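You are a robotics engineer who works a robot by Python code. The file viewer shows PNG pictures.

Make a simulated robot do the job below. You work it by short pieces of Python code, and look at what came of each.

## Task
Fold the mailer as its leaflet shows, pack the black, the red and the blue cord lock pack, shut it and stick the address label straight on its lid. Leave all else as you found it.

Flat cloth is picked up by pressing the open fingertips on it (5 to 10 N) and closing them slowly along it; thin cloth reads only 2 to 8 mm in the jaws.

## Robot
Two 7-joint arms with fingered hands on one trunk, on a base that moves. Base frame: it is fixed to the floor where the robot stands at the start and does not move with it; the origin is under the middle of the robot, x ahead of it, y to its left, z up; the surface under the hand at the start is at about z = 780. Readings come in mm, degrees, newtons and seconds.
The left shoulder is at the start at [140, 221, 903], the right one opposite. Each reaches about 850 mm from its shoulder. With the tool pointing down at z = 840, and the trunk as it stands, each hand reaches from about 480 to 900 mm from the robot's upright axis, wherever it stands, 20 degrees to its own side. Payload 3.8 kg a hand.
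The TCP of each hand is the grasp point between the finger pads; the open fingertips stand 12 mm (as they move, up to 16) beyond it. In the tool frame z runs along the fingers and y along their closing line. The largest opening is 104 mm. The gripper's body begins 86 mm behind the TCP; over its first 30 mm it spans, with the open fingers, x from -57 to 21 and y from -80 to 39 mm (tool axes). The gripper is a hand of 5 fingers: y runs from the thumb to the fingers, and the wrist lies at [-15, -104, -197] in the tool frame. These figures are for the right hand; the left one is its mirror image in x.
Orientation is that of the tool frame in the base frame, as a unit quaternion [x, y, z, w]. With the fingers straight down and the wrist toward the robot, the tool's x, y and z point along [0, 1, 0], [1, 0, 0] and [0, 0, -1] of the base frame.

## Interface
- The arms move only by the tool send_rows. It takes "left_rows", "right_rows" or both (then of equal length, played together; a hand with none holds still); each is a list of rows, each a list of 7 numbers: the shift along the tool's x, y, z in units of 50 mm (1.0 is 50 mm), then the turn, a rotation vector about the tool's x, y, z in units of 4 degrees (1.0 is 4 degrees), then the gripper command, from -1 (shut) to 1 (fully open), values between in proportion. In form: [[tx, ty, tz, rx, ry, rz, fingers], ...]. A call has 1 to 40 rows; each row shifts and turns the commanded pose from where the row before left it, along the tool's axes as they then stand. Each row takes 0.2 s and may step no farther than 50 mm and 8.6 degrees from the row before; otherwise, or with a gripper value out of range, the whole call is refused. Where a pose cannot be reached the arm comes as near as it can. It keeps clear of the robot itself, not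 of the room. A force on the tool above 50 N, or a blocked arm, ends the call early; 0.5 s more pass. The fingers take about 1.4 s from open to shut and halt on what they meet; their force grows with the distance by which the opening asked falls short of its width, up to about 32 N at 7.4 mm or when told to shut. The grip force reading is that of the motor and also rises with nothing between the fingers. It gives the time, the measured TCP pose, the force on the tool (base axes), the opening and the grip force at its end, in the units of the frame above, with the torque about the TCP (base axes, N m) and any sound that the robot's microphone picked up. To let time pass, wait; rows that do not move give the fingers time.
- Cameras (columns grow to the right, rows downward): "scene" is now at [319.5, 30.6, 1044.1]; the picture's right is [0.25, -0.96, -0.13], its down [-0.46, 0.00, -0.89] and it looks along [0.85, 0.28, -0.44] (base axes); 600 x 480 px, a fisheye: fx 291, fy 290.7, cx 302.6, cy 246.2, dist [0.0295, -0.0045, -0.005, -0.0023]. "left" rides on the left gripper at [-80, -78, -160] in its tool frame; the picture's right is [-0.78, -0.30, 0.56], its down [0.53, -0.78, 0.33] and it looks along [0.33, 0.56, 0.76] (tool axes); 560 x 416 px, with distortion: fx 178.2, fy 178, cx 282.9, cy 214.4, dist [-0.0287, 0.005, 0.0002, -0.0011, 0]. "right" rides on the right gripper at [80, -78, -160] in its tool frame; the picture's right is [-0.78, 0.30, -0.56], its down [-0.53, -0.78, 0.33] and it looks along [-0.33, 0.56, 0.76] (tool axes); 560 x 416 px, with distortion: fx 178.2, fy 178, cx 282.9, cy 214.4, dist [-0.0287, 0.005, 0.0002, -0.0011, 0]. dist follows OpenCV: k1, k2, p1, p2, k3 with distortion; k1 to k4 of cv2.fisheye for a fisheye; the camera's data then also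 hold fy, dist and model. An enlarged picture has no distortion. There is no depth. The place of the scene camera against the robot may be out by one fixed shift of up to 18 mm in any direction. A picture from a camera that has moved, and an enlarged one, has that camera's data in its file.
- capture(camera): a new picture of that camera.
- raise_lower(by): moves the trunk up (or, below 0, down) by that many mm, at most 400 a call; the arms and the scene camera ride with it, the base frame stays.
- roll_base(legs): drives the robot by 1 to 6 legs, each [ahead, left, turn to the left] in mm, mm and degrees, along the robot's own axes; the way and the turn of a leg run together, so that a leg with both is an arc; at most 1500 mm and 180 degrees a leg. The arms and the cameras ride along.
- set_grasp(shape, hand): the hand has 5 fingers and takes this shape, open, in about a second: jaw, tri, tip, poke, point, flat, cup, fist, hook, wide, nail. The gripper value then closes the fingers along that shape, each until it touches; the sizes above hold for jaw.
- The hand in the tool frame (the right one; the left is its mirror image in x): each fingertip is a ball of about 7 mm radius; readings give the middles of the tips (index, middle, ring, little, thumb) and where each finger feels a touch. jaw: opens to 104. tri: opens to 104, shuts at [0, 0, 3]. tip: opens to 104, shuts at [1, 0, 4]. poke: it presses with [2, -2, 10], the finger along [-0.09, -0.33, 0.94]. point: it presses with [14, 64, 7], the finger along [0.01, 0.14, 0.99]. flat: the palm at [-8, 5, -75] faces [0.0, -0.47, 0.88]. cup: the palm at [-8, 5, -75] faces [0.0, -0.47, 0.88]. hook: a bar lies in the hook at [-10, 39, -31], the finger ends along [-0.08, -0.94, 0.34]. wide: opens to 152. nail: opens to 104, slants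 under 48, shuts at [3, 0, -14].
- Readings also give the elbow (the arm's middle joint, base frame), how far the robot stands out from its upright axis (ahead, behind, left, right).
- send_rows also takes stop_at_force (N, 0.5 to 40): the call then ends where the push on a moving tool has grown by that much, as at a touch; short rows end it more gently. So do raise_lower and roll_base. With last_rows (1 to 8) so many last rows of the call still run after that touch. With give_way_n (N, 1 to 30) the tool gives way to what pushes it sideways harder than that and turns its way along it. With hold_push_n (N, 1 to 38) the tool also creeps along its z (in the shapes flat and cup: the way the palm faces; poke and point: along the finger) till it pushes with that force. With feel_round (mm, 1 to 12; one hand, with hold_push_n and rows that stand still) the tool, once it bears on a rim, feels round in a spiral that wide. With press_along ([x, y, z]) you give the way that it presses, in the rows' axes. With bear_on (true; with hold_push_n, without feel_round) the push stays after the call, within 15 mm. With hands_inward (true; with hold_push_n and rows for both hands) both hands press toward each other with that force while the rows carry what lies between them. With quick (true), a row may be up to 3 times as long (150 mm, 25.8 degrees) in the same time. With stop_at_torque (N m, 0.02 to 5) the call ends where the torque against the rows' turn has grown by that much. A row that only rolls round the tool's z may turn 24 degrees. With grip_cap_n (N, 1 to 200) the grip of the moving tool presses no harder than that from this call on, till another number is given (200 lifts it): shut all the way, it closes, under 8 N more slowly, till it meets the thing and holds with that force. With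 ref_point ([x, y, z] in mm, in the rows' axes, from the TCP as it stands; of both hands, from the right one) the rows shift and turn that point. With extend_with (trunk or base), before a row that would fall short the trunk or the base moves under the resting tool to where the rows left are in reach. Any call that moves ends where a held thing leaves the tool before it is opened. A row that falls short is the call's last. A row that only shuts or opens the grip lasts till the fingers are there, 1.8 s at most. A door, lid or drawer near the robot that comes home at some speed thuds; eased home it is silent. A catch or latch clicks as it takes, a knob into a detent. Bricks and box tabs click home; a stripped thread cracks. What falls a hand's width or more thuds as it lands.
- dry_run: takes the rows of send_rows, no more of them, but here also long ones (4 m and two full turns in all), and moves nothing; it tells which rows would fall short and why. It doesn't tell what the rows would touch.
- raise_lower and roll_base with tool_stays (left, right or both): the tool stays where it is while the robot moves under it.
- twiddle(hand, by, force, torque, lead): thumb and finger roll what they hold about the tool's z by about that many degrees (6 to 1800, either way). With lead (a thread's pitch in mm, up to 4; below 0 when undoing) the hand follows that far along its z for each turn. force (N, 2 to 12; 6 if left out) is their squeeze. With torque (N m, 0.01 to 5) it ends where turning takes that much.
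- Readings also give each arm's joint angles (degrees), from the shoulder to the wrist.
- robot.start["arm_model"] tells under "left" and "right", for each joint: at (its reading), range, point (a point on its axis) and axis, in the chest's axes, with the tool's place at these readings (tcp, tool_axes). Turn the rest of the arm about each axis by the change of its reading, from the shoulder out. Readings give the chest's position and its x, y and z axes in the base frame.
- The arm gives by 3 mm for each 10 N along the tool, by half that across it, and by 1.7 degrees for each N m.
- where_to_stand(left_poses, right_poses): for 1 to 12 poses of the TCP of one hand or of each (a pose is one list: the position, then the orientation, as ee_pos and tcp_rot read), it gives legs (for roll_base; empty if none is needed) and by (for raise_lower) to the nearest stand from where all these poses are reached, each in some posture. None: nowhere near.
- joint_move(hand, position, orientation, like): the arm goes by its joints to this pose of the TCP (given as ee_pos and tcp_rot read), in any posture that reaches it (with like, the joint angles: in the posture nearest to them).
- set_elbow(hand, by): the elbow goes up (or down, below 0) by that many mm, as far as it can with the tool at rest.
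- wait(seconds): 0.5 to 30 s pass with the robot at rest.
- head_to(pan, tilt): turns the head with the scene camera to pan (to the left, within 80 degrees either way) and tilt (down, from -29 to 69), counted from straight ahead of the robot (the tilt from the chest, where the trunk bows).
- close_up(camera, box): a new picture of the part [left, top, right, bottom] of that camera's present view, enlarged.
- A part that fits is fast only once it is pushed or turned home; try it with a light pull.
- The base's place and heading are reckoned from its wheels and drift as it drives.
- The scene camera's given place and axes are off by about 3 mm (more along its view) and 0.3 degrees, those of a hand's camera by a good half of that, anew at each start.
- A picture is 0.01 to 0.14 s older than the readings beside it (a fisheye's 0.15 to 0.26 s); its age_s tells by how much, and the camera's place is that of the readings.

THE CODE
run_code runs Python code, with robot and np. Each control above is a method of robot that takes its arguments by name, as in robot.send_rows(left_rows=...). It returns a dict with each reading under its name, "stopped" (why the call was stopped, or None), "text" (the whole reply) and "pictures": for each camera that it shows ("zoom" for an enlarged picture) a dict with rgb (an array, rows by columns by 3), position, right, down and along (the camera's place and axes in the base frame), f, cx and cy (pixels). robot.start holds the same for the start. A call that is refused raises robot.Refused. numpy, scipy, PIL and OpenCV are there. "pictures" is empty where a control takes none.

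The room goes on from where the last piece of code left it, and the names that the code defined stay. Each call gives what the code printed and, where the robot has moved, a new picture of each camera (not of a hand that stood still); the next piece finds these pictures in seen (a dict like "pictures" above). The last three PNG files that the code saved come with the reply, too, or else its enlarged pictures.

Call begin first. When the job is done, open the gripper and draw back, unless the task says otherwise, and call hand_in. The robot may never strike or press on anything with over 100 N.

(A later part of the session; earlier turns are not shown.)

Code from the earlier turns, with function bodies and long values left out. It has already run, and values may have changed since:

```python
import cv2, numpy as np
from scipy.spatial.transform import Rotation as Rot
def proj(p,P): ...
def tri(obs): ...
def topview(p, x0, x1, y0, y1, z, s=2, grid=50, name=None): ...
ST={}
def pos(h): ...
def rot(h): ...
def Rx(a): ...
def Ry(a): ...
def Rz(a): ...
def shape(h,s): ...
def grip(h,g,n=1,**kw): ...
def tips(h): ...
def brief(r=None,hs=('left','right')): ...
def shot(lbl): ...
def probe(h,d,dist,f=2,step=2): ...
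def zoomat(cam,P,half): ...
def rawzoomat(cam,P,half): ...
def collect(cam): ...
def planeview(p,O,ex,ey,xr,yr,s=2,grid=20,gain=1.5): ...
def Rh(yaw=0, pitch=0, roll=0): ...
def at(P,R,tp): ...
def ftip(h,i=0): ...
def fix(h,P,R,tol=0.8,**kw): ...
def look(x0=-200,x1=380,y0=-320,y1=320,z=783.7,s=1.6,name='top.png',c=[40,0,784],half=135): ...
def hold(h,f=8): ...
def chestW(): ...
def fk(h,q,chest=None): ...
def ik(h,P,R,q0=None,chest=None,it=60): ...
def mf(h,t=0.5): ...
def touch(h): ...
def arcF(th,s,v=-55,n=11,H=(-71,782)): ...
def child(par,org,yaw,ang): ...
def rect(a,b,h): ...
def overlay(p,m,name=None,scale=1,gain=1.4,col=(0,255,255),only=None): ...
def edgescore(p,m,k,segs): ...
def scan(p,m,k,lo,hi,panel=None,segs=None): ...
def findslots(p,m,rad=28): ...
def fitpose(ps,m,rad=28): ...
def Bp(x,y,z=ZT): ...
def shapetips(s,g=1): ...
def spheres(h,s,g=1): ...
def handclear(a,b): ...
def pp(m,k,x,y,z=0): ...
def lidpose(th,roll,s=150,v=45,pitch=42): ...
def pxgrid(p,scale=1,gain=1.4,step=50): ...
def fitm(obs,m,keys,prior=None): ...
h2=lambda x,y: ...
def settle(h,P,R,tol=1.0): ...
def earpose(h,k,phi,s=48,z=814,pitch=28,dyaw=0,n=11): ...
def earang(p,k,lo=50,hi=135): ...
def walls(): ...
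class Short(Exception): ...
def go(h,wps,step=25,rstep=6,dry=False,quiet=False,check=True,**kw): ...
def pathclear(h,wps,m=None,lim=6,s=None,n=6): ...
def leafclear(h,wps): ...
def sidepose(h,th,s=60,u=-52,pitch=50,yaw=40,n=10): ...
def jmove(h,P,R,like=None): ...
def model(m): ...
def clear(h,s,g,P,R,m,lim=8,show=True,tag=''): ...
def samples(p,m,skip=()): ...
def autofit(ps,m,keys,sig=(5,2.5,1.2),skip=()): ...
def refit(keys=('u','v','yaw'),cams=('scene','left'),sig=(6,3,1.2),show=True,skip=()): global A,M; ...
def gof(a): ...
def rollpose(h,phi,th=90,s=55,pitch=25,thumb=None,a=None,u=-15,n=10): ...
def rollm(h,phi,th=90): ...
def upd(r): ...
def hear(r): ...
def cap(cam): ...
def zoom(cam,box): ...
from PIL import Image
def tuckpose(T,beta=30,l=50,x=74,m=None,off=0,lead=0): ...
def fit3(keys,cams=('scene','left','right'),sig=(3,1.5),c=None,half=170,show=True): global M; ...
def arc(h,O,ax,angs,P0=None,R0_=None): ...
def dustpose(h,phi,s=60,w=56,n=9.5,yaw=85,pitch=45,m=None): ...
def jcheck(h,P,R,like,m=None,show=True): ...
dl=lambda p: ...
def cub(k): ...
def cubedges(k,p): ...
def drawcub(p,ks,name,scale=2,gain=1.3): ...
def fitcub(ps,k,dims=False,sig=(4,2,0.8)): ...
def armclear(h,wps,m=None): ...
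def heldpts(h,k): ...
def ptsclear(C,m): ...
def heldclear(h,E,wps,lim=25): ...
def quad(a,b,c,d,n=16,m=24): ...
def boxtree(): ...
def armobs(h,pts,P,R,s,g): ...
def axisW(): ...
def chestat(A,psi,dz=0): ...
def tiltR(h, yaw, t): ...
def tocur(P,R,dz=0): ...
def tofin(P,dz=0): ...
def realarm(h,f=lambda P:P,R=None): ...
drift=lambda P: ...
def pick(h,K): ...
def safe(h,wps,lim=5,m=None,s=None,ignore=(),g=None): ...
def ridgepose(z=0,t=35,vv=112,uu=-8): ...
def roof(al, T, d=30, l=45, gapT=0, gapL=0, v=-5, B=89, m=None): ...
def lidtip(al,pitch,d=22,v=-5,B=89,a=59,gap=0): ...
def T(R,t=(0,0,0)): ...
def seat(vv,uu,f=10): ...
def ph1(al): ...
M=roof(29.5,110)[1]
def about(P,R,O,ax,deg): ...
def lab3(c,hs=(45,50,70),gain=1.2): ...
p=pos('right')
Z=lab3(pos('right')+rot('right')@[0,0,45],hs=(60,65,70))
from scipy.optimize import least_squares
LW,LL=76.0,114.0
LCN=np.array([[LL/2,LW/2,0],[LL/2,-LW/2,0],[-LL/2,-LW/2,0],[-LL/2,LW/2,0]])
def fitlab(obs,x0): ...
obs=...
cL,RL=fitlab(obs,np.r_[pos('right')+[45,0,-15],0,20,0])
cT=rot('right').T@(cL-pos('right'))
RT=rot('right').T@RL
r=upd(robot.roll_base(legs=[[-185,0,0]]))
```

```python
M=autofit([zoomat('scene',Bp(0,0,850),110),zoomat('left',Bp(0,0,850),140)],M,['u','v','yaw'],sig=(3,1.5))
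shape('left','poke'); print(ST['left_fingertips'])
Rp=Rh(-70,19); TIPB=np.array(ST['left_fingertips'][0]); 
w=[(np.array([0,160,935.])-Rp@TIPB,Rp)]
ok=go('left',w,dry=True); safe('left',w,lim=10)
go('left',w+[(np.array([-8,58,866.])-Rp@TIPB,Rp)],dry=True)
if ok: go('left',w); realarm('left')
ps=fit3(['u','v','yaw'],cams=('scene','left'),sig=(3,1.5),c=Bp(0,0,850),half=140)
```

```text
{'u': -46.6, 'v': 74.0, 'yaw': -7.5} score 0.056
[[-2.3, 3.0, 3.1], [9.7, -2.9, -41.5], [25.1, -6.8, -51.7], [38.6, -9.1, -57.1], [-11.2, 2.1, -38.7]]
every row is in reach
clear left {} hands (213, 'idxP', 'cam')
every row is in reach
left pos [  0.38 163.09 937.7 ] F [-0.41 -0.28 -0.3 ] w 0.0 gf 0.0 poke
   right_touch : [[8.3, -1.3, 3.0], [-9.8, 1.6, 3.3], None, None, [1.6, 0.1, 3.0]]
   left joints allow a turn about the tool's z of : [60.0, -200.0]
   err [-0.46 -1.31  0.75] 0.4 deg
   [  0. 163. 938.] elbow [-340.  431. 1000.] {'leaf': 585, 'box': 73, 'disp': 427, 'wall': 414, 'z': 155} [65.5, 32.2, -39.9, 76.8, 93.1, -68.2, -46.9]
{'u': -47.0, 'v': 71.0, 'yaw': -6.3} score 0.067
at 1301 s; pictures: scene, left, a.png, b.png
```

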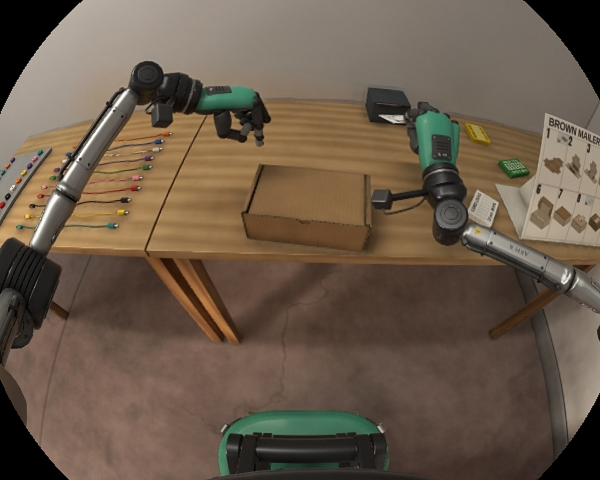

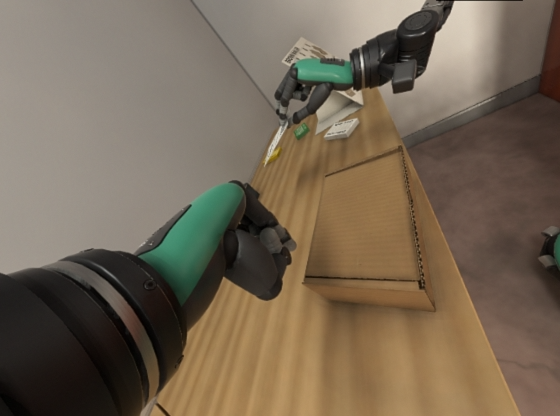

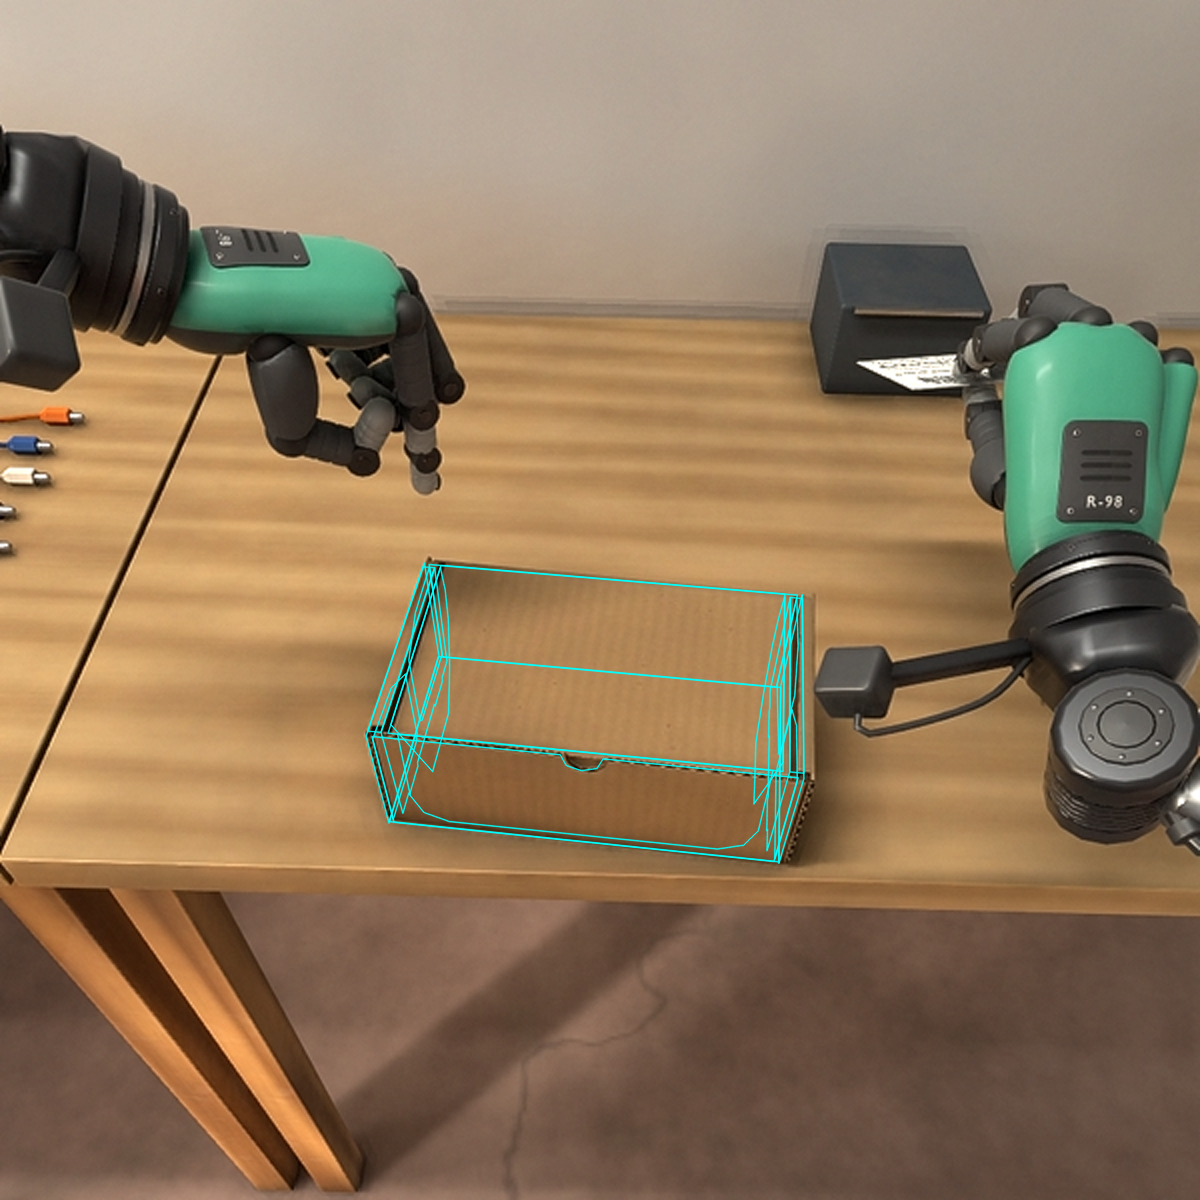

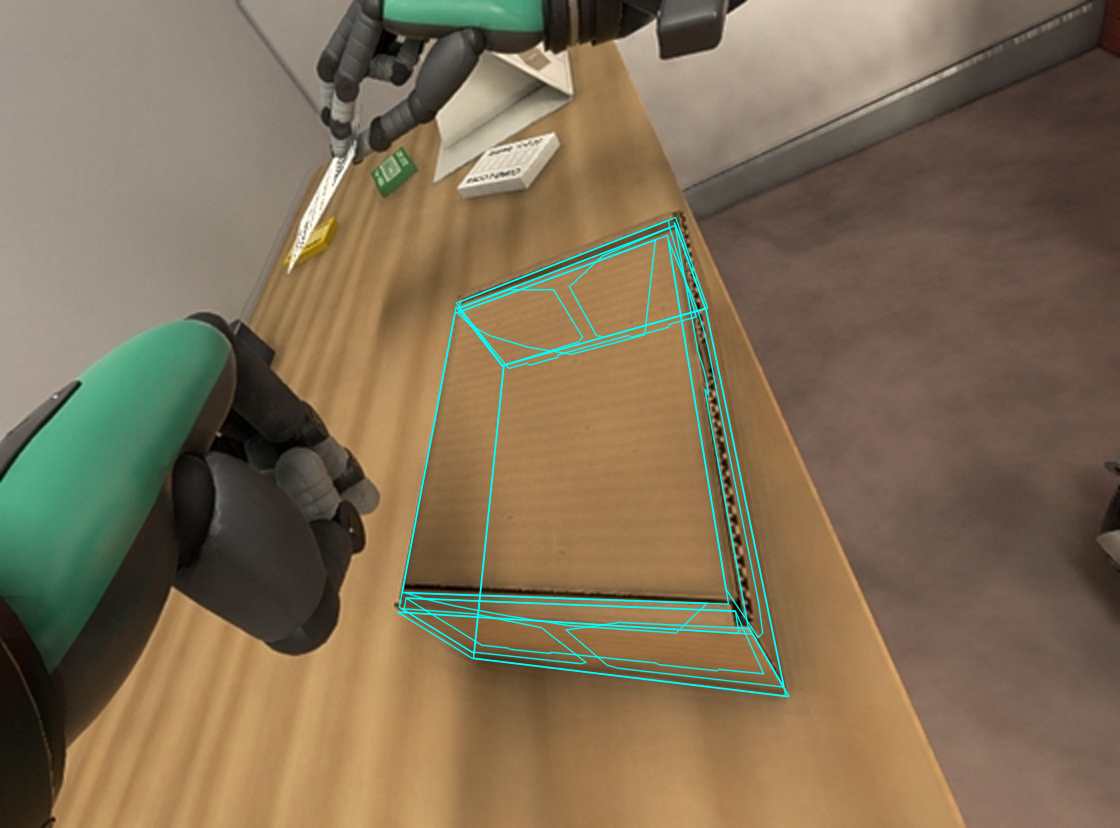

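```python
TIPB=np.array([-2,1,3.])
tgt=Bp(48,-14,880)
go('left',[(tgt+[0,0,25]-Rp@TIPB,Rp),(tgt-Rp@TIPB,Rp)],step=12,quiet=True)
probe('left',[0,0,-1],22,f=1.5,step=1.2); print(tips('left')[0],touch('left'), pos('left'))
r=upd(robot.wait(seconds=1)); print(ST['left_mean force'],tips('left')[0])
PLID=pos('left').copy()
go('left',[(pos('left')+[0,0,12],None)],step=4,quiet=True)
go('left',[(np.array([0,150,935.])-Rp@TIPB,Rp)],step=15,quiet=True)
Za=zoomat('scene',Bp(0,0,850),80); Zb=zoomat('left',Bp(0,0,850),100)
for z,n in ((Za,'a'),(Zb,'b')): Image.fromarray(np.clip(cv2.resize(z['rgb'],None,fx=2,fy=2,interpolation=cv2.INTER_CUBIC)*1.5,0,255).astype(np.uint8)).save(n+'.png')
```

```text
STOPPED stopped in row 15 (left hand): the force on the tool changed by as much as was asked; the commanded pose now lies on the row's line, as far along as the tool got
probe stopped in row 15 (left hand): the force on the tool changed by as much as was asked; the commanded pose now lies on the row's line, as far along as the tool got pos [ -0.12  55.45 866.1 ] F [ 0.79 -0.47  0.8 ] tip [ -2.87  54.83 863.21]
[ -2.87  54.83 863.21] [[-2.0, 55.1, 857.1], None, None, None, None] [ -0.12  55.45 866.1 ]
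[-0.14, -0.06, 0.64] [ -1.33  53.   863.94]
at 1312 s; pictures: scene, left, a.png, b.png
```

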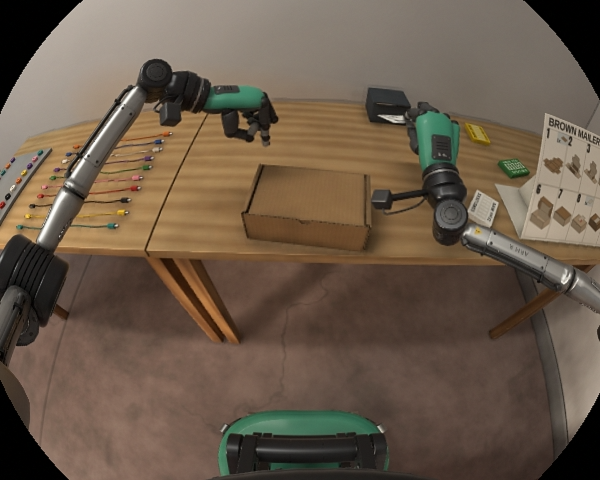

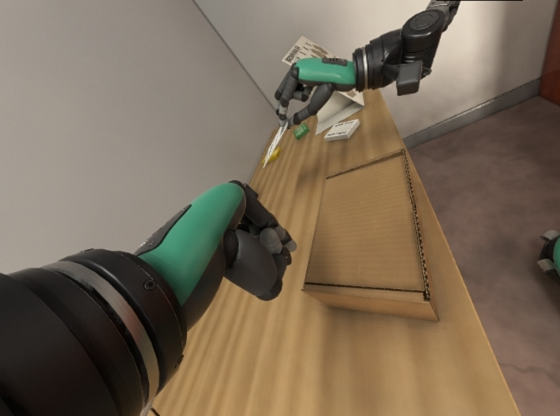

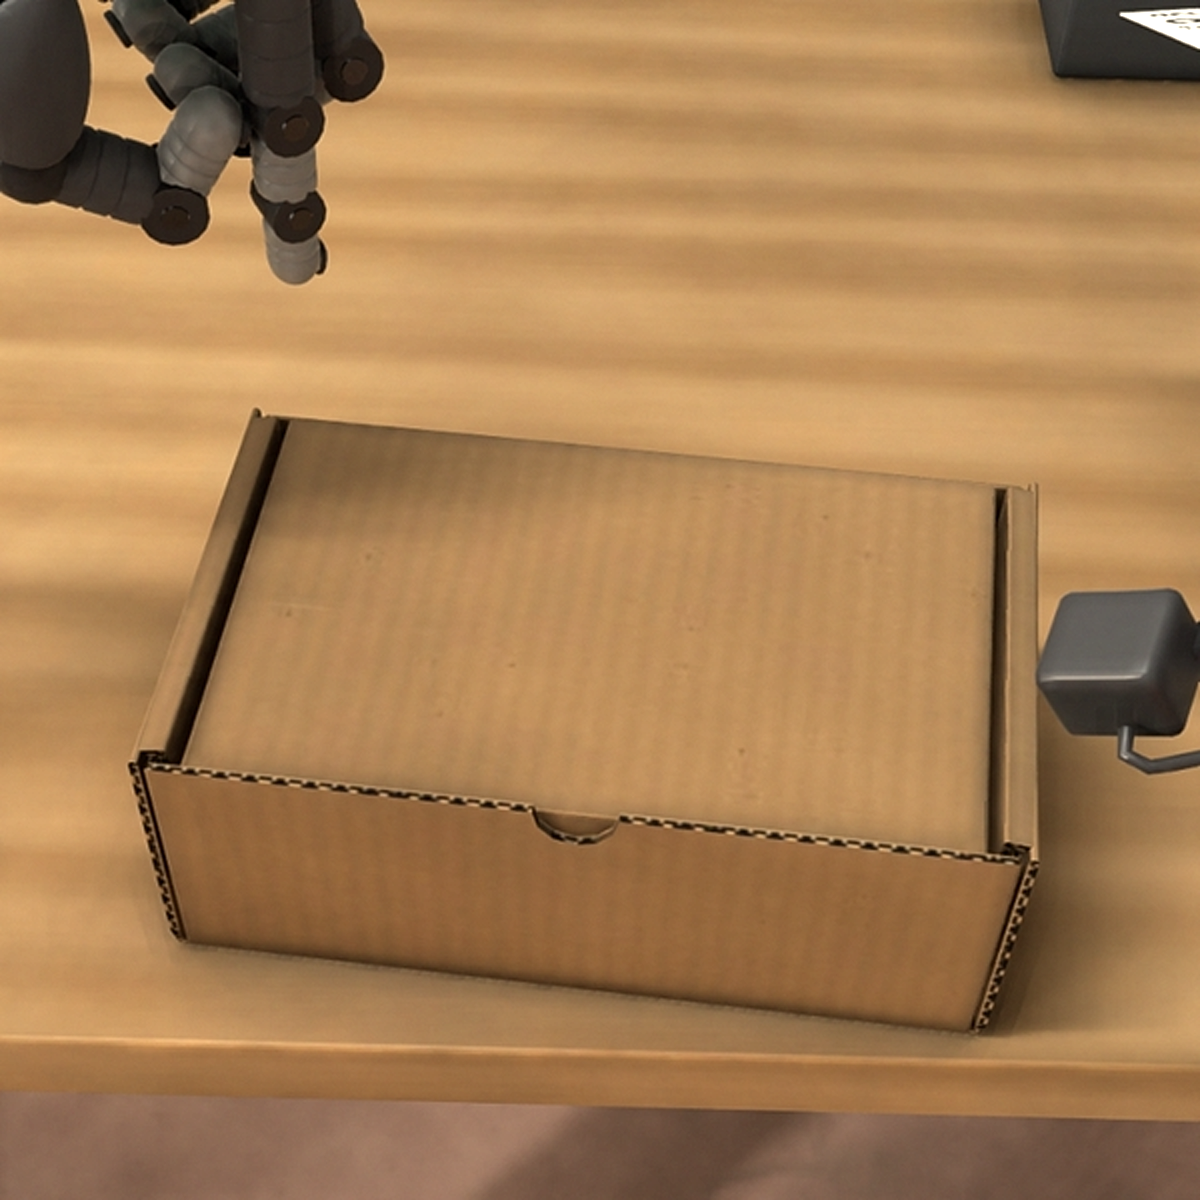

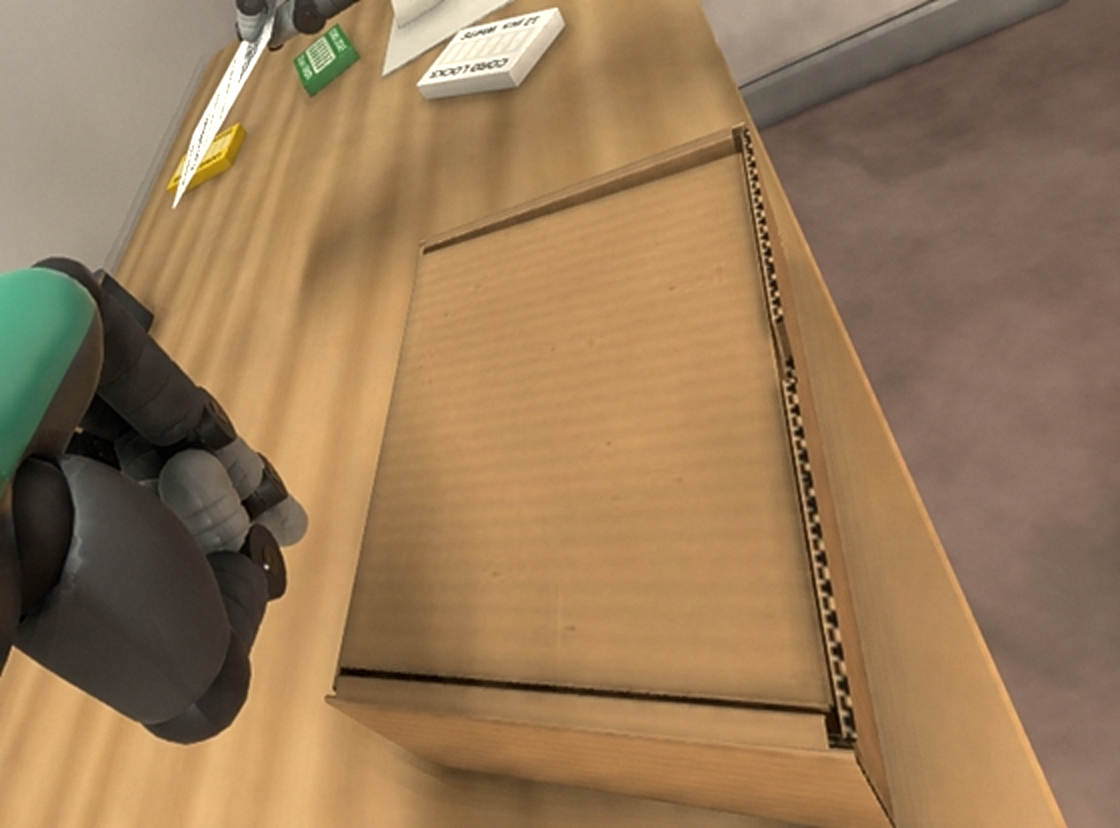

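```python
LIDC=[]
for a,b in (((289,421),(341,667)),((996,489),(424,254)),((986,853),(741,152)),((186,763),(830,706))):
    X,e=tri([(Za,h2(*a)),(Zb,h2(*b))]); LIDC.append(X); print(X.round(1),e)
LIDC=np.array(LIDC)
for i,j in ((0,1),(3,2)): d=LIDC[i]-LIDC[j]; print('across',np.linalg.norm(d).round(1),np.degrees(np.arctan2(-d[0],d[1])).round(2))
for i,j in ((0,3),(1,2)): d=LIDC[i]-LIDC[j]; print('along',np.linalg.norm(d).round(1),np.degrees(np.arctan2(d[1],d[0])).round(2))
print(LIDC.mean(0))
a=topview(Za,-140,50,-70,210,856,s=4,grid=20); b=topview(Zb,-140,50,-70,210,856,s=4,grid=20)
Image.fromarray(np.clip(a*1.4,0,255).astype(np.uint8)).save('a.png'); Image.fromarray(np.clip(b*1.4,0,255).astype(np.uint8)).save('b.png')
```

```text
[ 29.5 161.8 859.3] [0.9, 0.9]
[  3.9 -41.7 858.5] [1.0, 1.0]
[-127.5  -24.8  855. ] [1.5, 1.5]
[-101.7  177.1  856. ] [1.8, 1.8]
across 205.1 -7.17
across 203.5 -7.27
along 132.1 -6.65
along 132.5 -7.32
[-48.94  68.08 857.22]
at 1312 s; pictures: a.png, b.png
```

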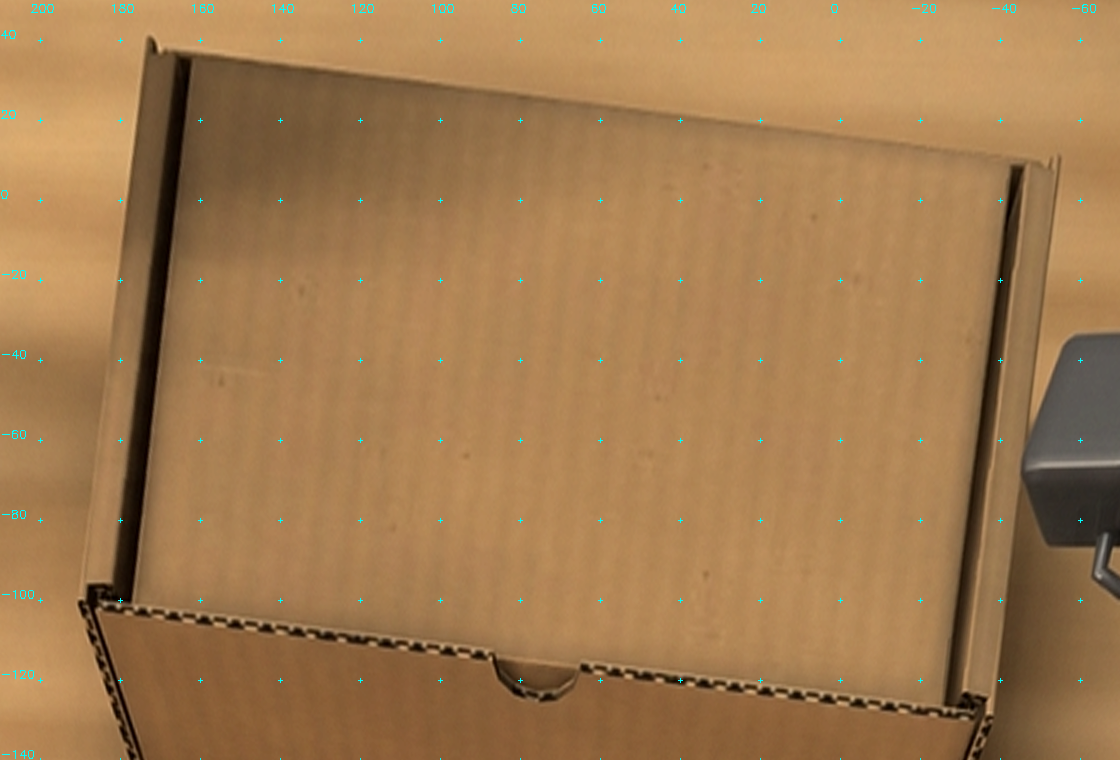

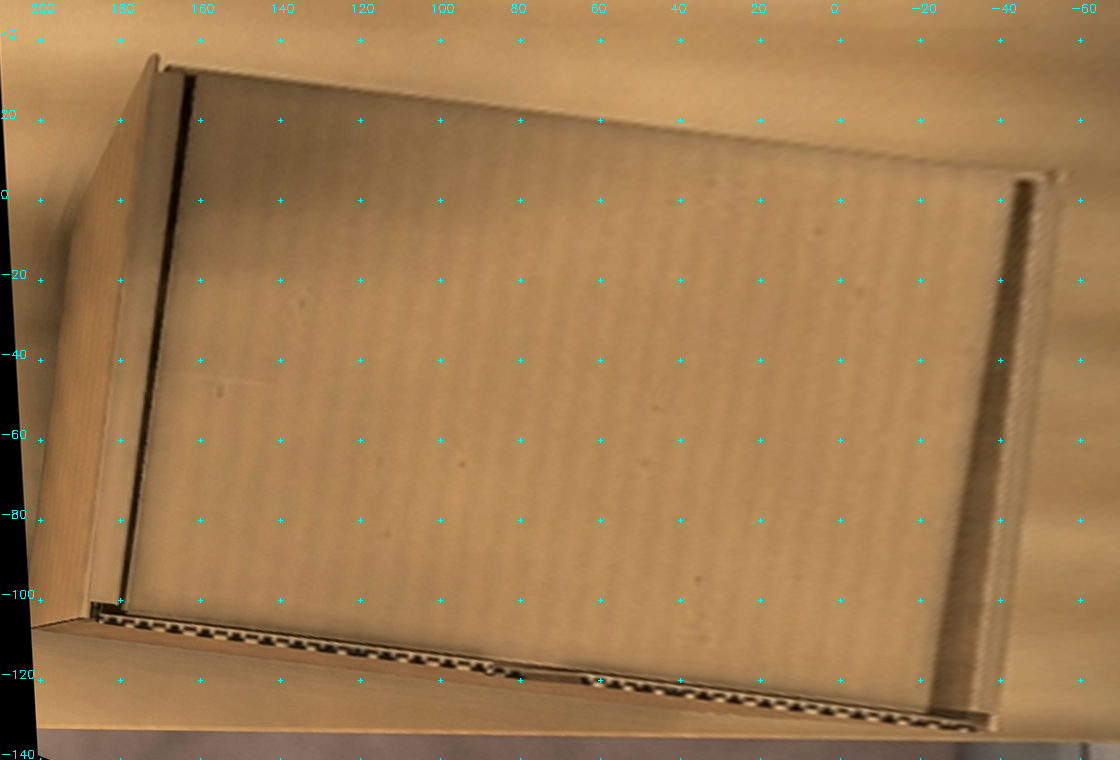

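```python
M.update(u=-47.5,v=68.5,yaw=-7.2); LY=-7.2; LM=np.array([-48.5,68.5,857.2])
def labpose(dz=0,tau=19,dx=0,dy=-14,dyaw=0):
    E=LM+Rz(LY)@[57+dx,dy,dz]; Rl=Rz(LY+dyaw)@Ry(tau); c=E-57*Rl[:,0]; R=Rl@RT.T
    return c-R@cT,R
P,R=labpose(0); print(P.round(1),R.round(2)); clear('right','tri',-1,P,R,M,lim=40)
w=[(np.array([-40,-40,965.]),Rh(-4,72)),labpose(50),labpose(15)]
print(handclear(('poke',1,pos('left'),rot('left')),('tri',-1,*w[1])))
ok=go('right',w+[labpose(0)],dry=True)
if ok:
    go('right',w,step=10,rstep=2); realarm('right')
    Za=zoomat('scene',Bp(0,0,865),80); Zb=zoomat('left',Bp(0,-10,865),90); Zc=zoomat('right',Bp(0,-10,865),80)
    C=pos('right')+(cT+LCN@RT.T)@rot('right').T
    for z,n in ((Za,'a'),(Zb,'b'),(Zc,'c')):
        im=np.clip(cv2.resize(z['rgb'],None,fx=2,fy=2,interpolation=cv2.INTER_CUBIC)*1.2,0,255).astype(np.uint8)
        for X in C: cv2.drawMarker(im,tuple(np.round((proj(z,X)+0.5)*2-0.5).astype(int).tolist()),(255,0,0),0,9,1)
        Image.fromarray(im).save(n+'.png')
```

```text
[-91.6  60.5 890.8] [[ 0.17  0.28  0.95]
 [ 0.98 -0.13 -0.14]
 [ 0.08  0.95 -0.29]]
 F:thM- 9 lid:thM- 9 T:thM- 11
(104, 'idxM', 'idxT')
every row is in reach
right pos [-93.09  58.55 905.1 ] F [0.7  0.51 0.9 ] w 0.3 gf 7.2 tri
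   right_touch : [[9.0, 0.6, 4.0], [-8.0, 0.0, 2.4], None, None, [0.4, 0.4, 2.9]]
   right joints allow a turn about the tool's z of : [110.0, -300.0]
   err [-1.49 -1.92 -0.74] 0.2 deg
   [-93.  59. 905.] elbow [-383. -233.  902.] {'leaf': 318, 'box': 23, 'disp': 462, 'wall': 545, 'z': 43} [46.5, 22.1, -83.2, 103.5, -70.5, -92.9, 96.9]
at 1318 s; pictures: scene, right, a.png, b.png, c.png
```

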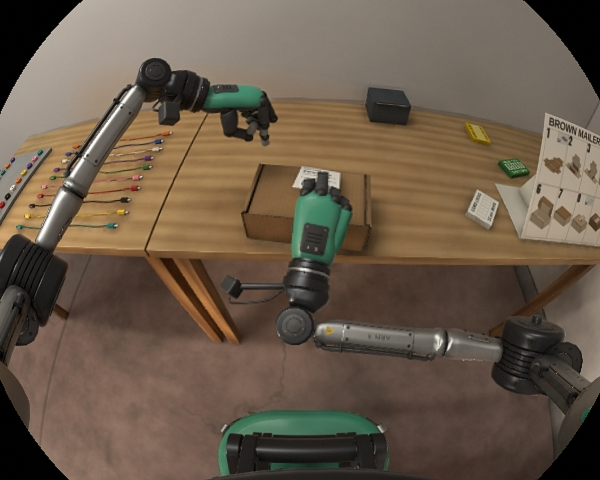

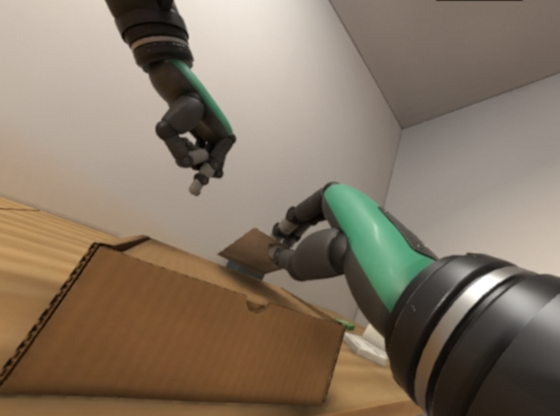

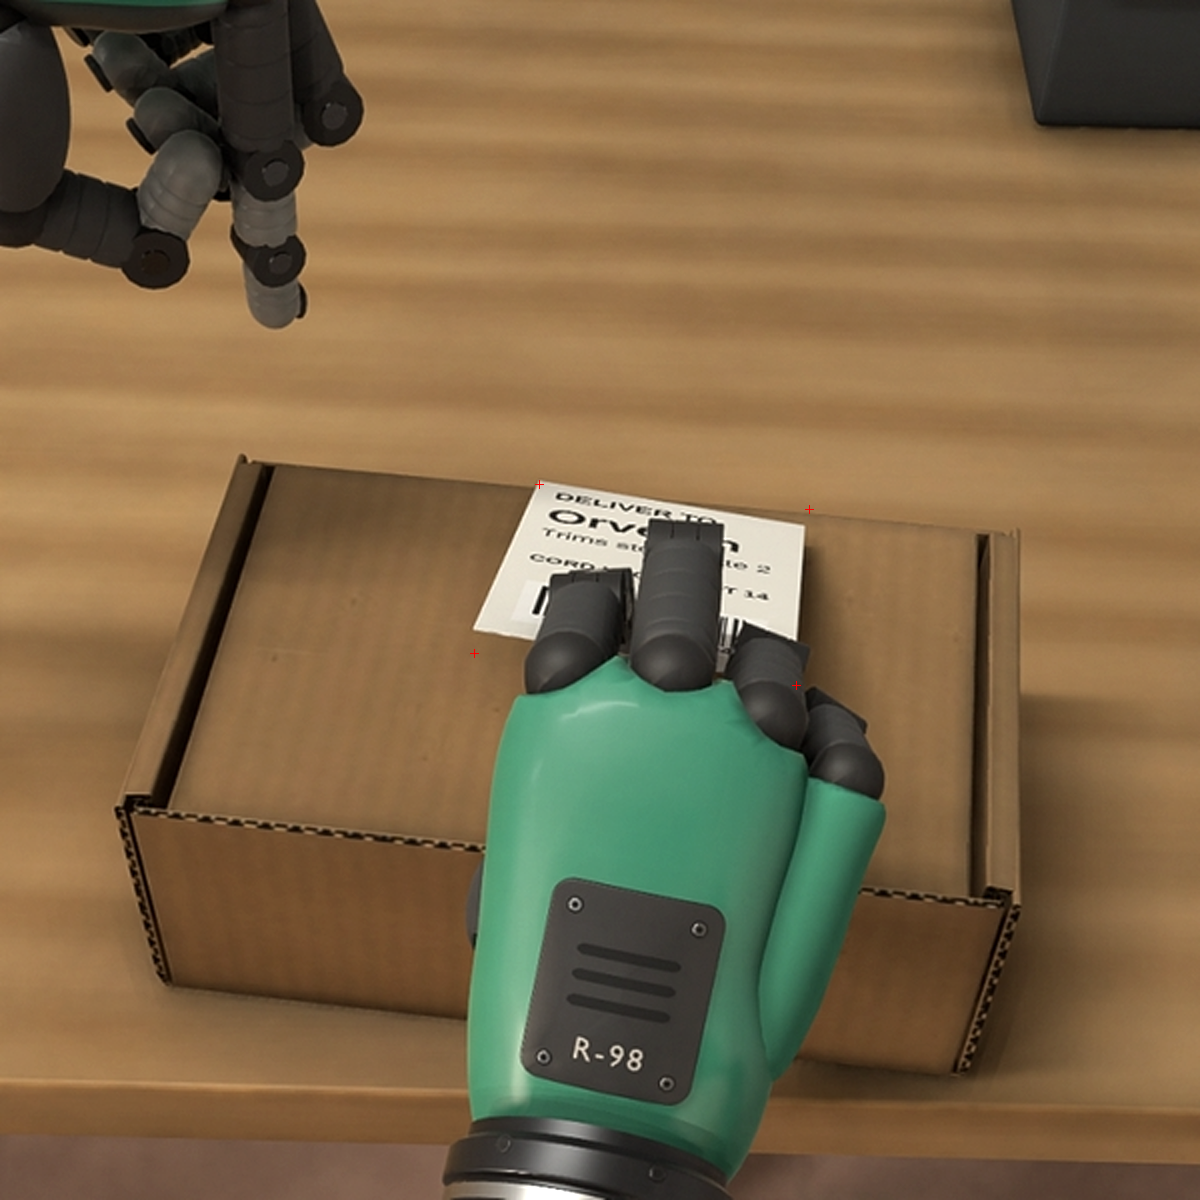

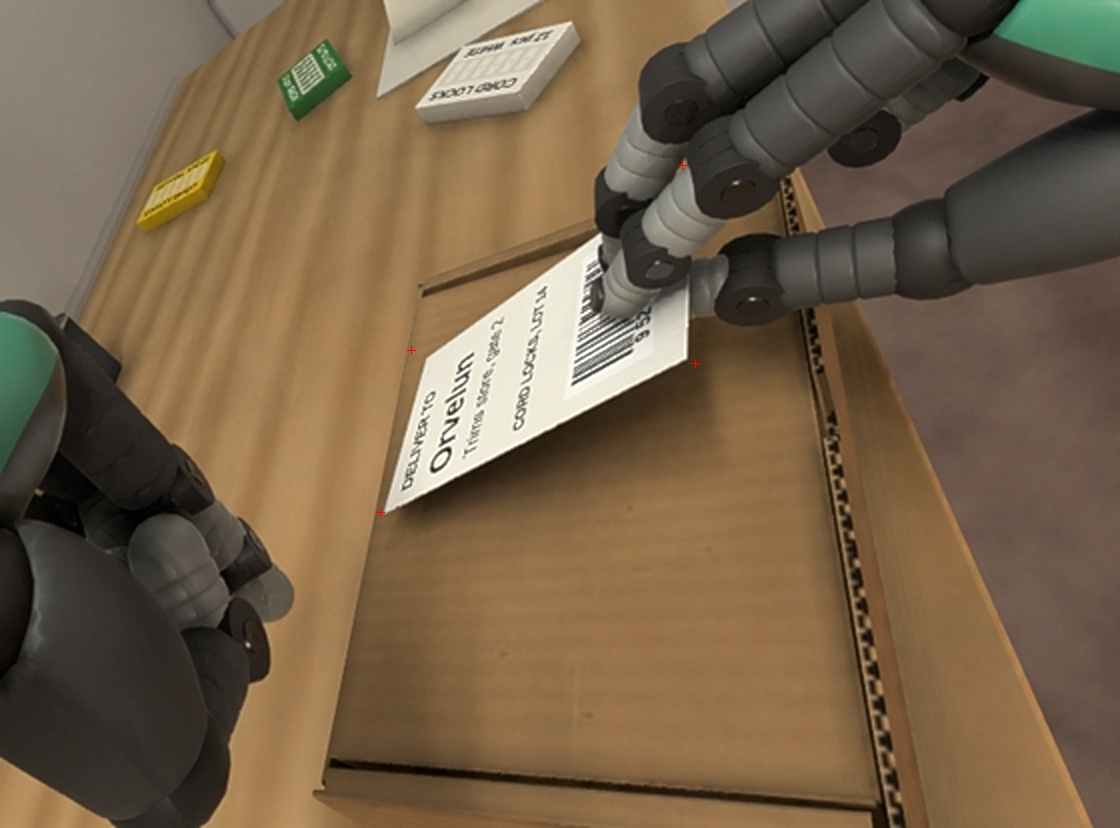

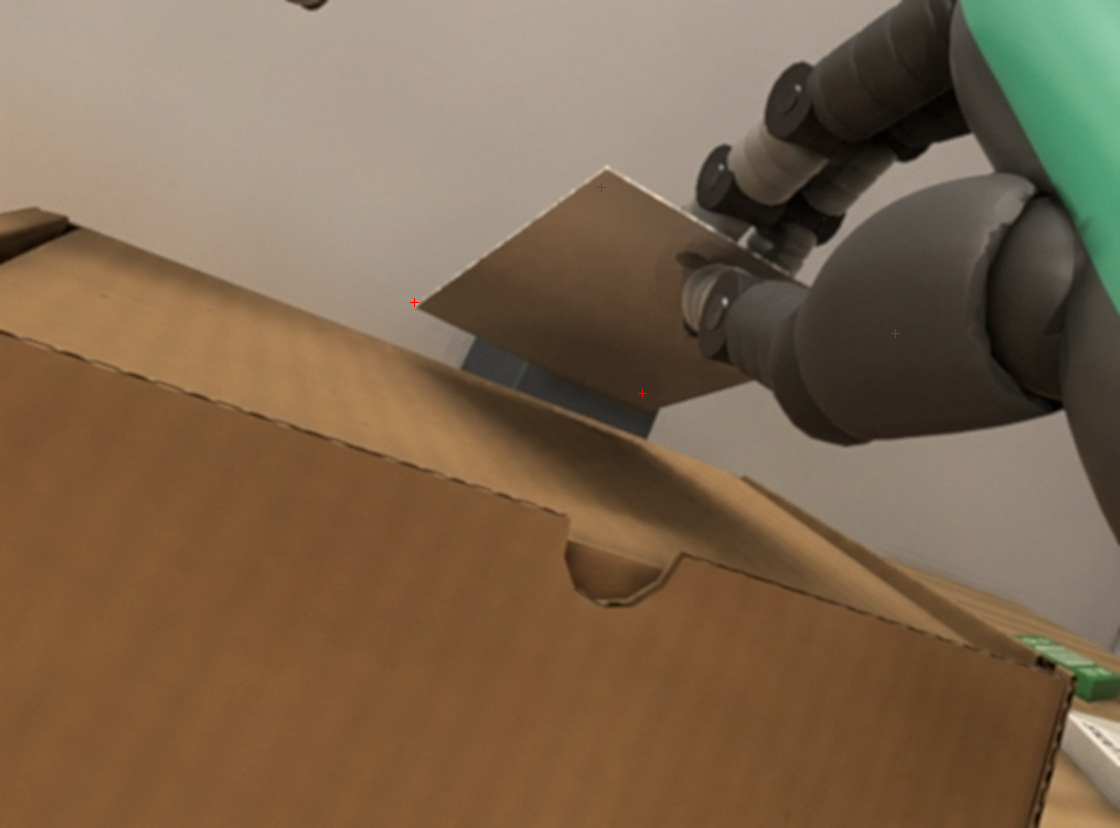

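```python
obs=[(0,Za,(541,481)),(1,Za,(804,525)),(3,Za,(473,630)),(0,Zb,(384,514)),(1,Zb,(428,358)),(3,Zb,(687,360)),(0,Zc,(416,307)),(1,Zc,(655,411)),(3,Zc,(607,166))]
cL,RL=fitlab(obs,np.r_[pos('right')+[45,0,-15],-7,20,0])
cT=rot('right').T@(cL-pos('right')); RT=rot('right').T@RL
print('in tool',cT.round(1),RT.round(3)); print('corners tool',(cT+LCN@RT.T).round(1)); print('corners',(cL+LCN@RL.T).round(1)); print(ST['right_fingertips'])
P,R=labpose(8); clear('right','tri',-1,*labpose(0),M,lim=40)
go('right',[(P,R)],step=2,rstep=1); settle('right',P,R) if False else None
def labpics():
    Zs=zoomat('scene',Bp(0,0,865),80),zoomat('left',Bp(0,-10,865),90),zoomat('right',Bp(0,-10,865),80)
    C=pos('right')+(cT+LCN@RT.T)@rot('right').T
    for z,n in zip(Zs,'abc'):
        im=np.clip(cv2.resize(z['rgb'],None,fx=2,fy=2,interpolation=cv2.INTER_CUBIC)*1.2,0,255).astype(np.uint8)
        for X in C: cv2.drawMarker(im,tuple(np.round((proj(z,X)+0.5)*2-0.5).astype(int).tolist()),(255,0,0),0,9,1)
        for X in LM+(LCN+[0,-14,0])@Rz(LY).T: cv2.drawMarker(im,tuple(np.round((proj(z,X)+0.5)*2-0.5).astype(int).tolist()),(0,255,255),0,9,1)
        Image.fromarray(im).save(n+'.png')
    return Zs
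Za,Zb,Zc=labpics()
```

```text
label [-50.1  52.8 890.1  -8.4  21.5   2.9] res 4.1
in tool [ 0.5 -1.6 45.8] [[-0.01  1.    0.03]
 [-0.08 -0.04  1.  ]
 [ 1.    0.    0.08]]
corners tool [[ 38.2  -7.4 102.7]
 [-37.7  -4.8 102.6]
 [-37.2   4.1 -11.1]
 [ 38.8   1.5 -10.9]]
corners [[   8.6   82.5  871. ]
 [  -3.9    7.6  867.4]
 [-108.8   23.1  909.3]
 [ -96.3   98.   912.9]]
[[9.1, 5.0, 4.1], [-7.9, 5.1, 3.2], [-24.7, -4.4, -64.6], [-36.6, -5.7, -70.7], [0.1, -5.6, 1.8]]
 F:thM- 5 lid:thM- 6 T:thM- 7
right pos [-90.76  61.15 895.8 ] F [-0.19 -0.25 -0.2 ] w 0.3 gf 7.4 tri
   right_touch : [[9.2, 0.2, 3.9], [-8.2, 0.2, 2.7], None, None, [0.0, 0.2, 3.4]]
   right joints allow a turn about the tool's z of : [110.0, -300.0]
   err [ 0.14  2.07 -1.  ] 0.2 deg
at 1319 s; pictures: scene, right, a.png, b.png, c.png
```

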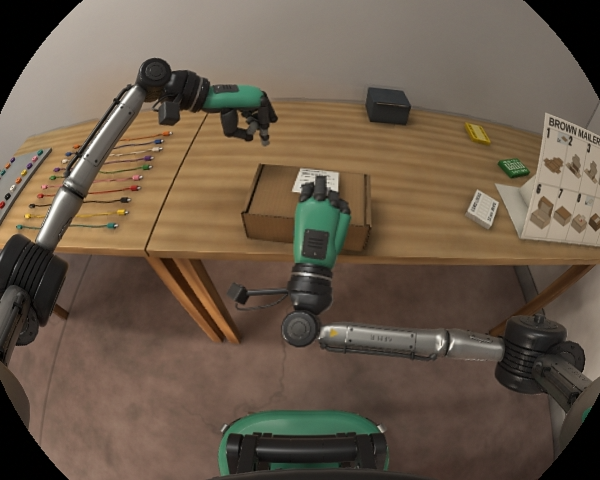

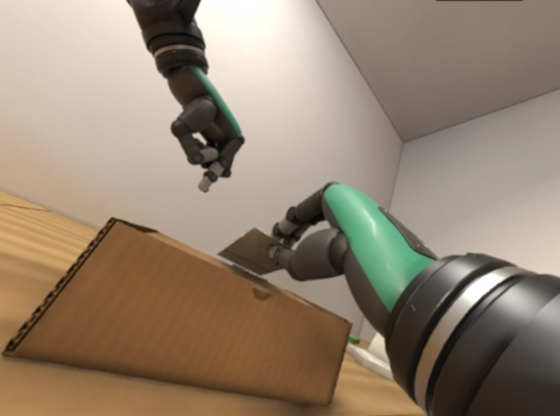

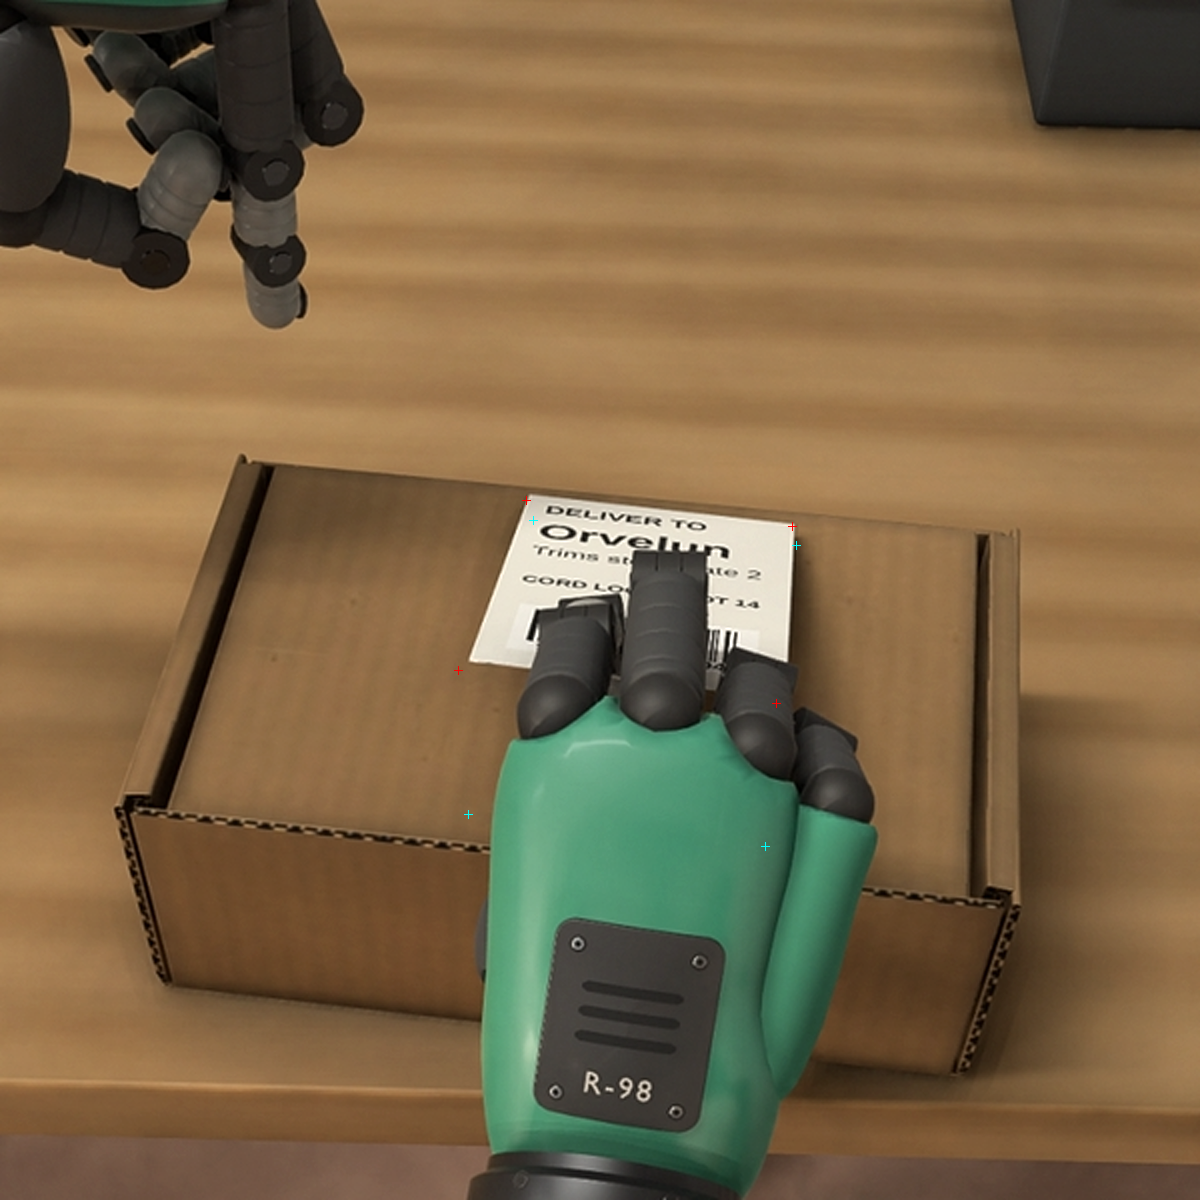

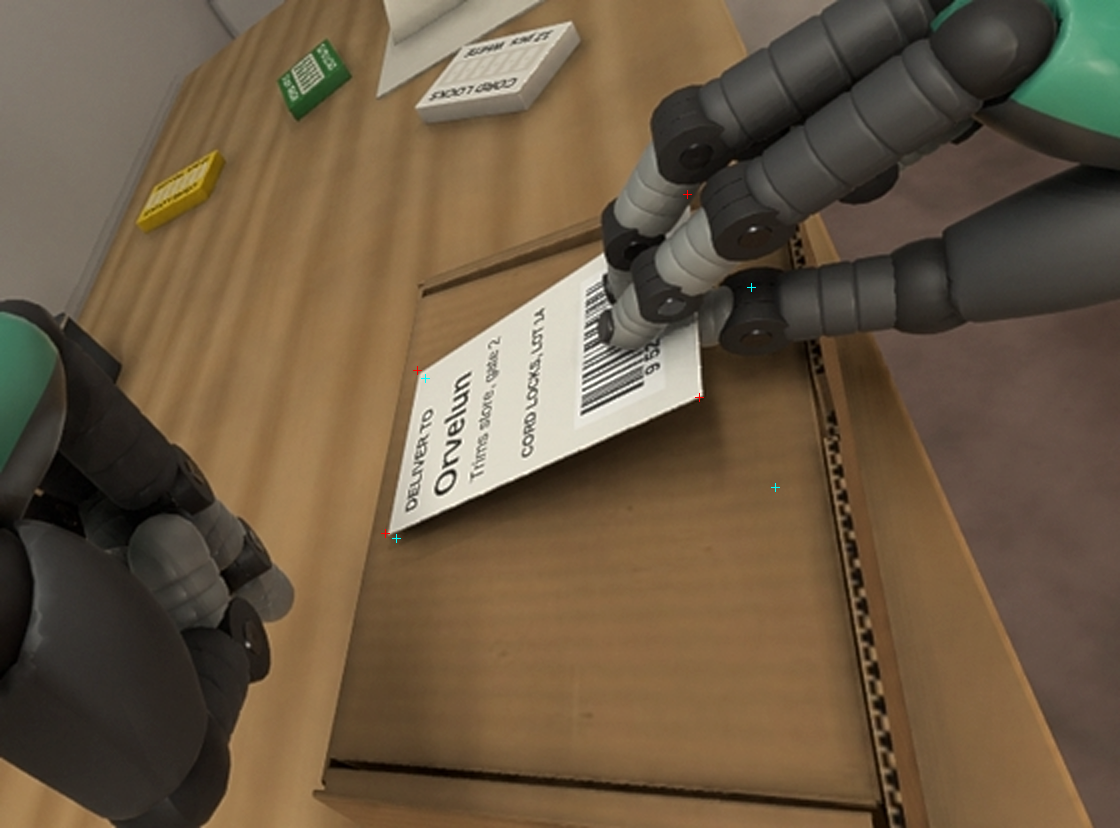

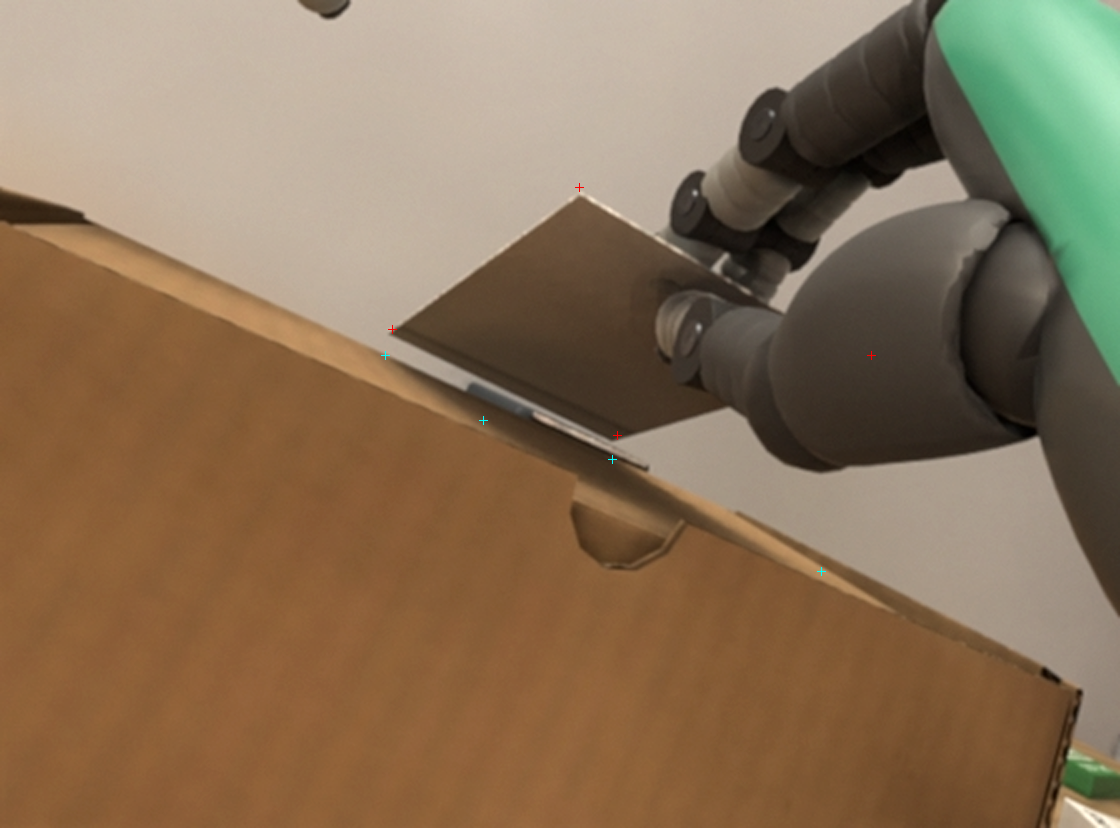

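```python
P,R=labpose(-1.0,dx=-0.5)
r=go('right',[(P,R)],step=1.2,stop_at_force=2.5); r=upd(robot.wait(seconds=0.6)); brief(r,('right',))
Za,Zb,Zc=labpics()
def rect(z,name,zz=856.5,s=5):
    # lid-aligned top view
    xs=80-np.arange(160*s)/s; ys=120-np.arange(240*s)/s; X,Y=np.meshgrid(xs,ys,indexing='ij')
    Pw=np.stack([X,Y,np.zeros_like(X)],-1)@Rz(LY).T+[LM[0],LM[1],zz]; uv=proj(z,Pw).astype(np.float32)
    im=np.clip(cv2.remap(np.ascontiguousarray(z['rgb']),uv[...,0],uv[...,1],cv2.INTER_CUBIC)*1.2,0,255).astype(np.uint8)
    for x in range(-60,61,20):
        for y in range(-100,101,20): cv2.drawMarker(im,(int((120-y)*s),int((80-x)*s)),(0,255,255),0,5,1)
    if name: Image.fromarray(im).save(name)
    return im
Image.fromarray(np.vstack([rect(Za,None)[:400],rect(Zb,None)[:400]])).save('a.png')
Image.open('b.png').save('b.png'); Image.open('c.png').save('c.png')
```

```text
right pos [-91.2   59.19 888.3 ] F [ 0.79  0.16 -0.5 ] w 0.3 gf 7.0 tri
   right_touch : [[9.3, 0.0, 3.9], [-8.7, -0.3, 2.5], None, None, [0.4, -0.5, 3.2]]
   right joints allow a turn about the tool's z of : [110.0, -300.0]
   err [0.19 0.04 0.5 ] 0.5 deg
right pos [-90.22  60.55 888.4 ] F [ 0.28 -0.41  0.  ] w 0.3 gf 7.1 tri
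   left_mean force : [0.21, 0.0, 0.07]
   right_mean force : [-0.27, 0.21, 0.01]
   right_touch : [[9.4, 0.3, 4.1], [-9.1, -0.6, 3.4], None, None, [0.3, -1.0, 3.0]]
at 1322 s; pictures: scene, right, a.png, b.png, c.png
```

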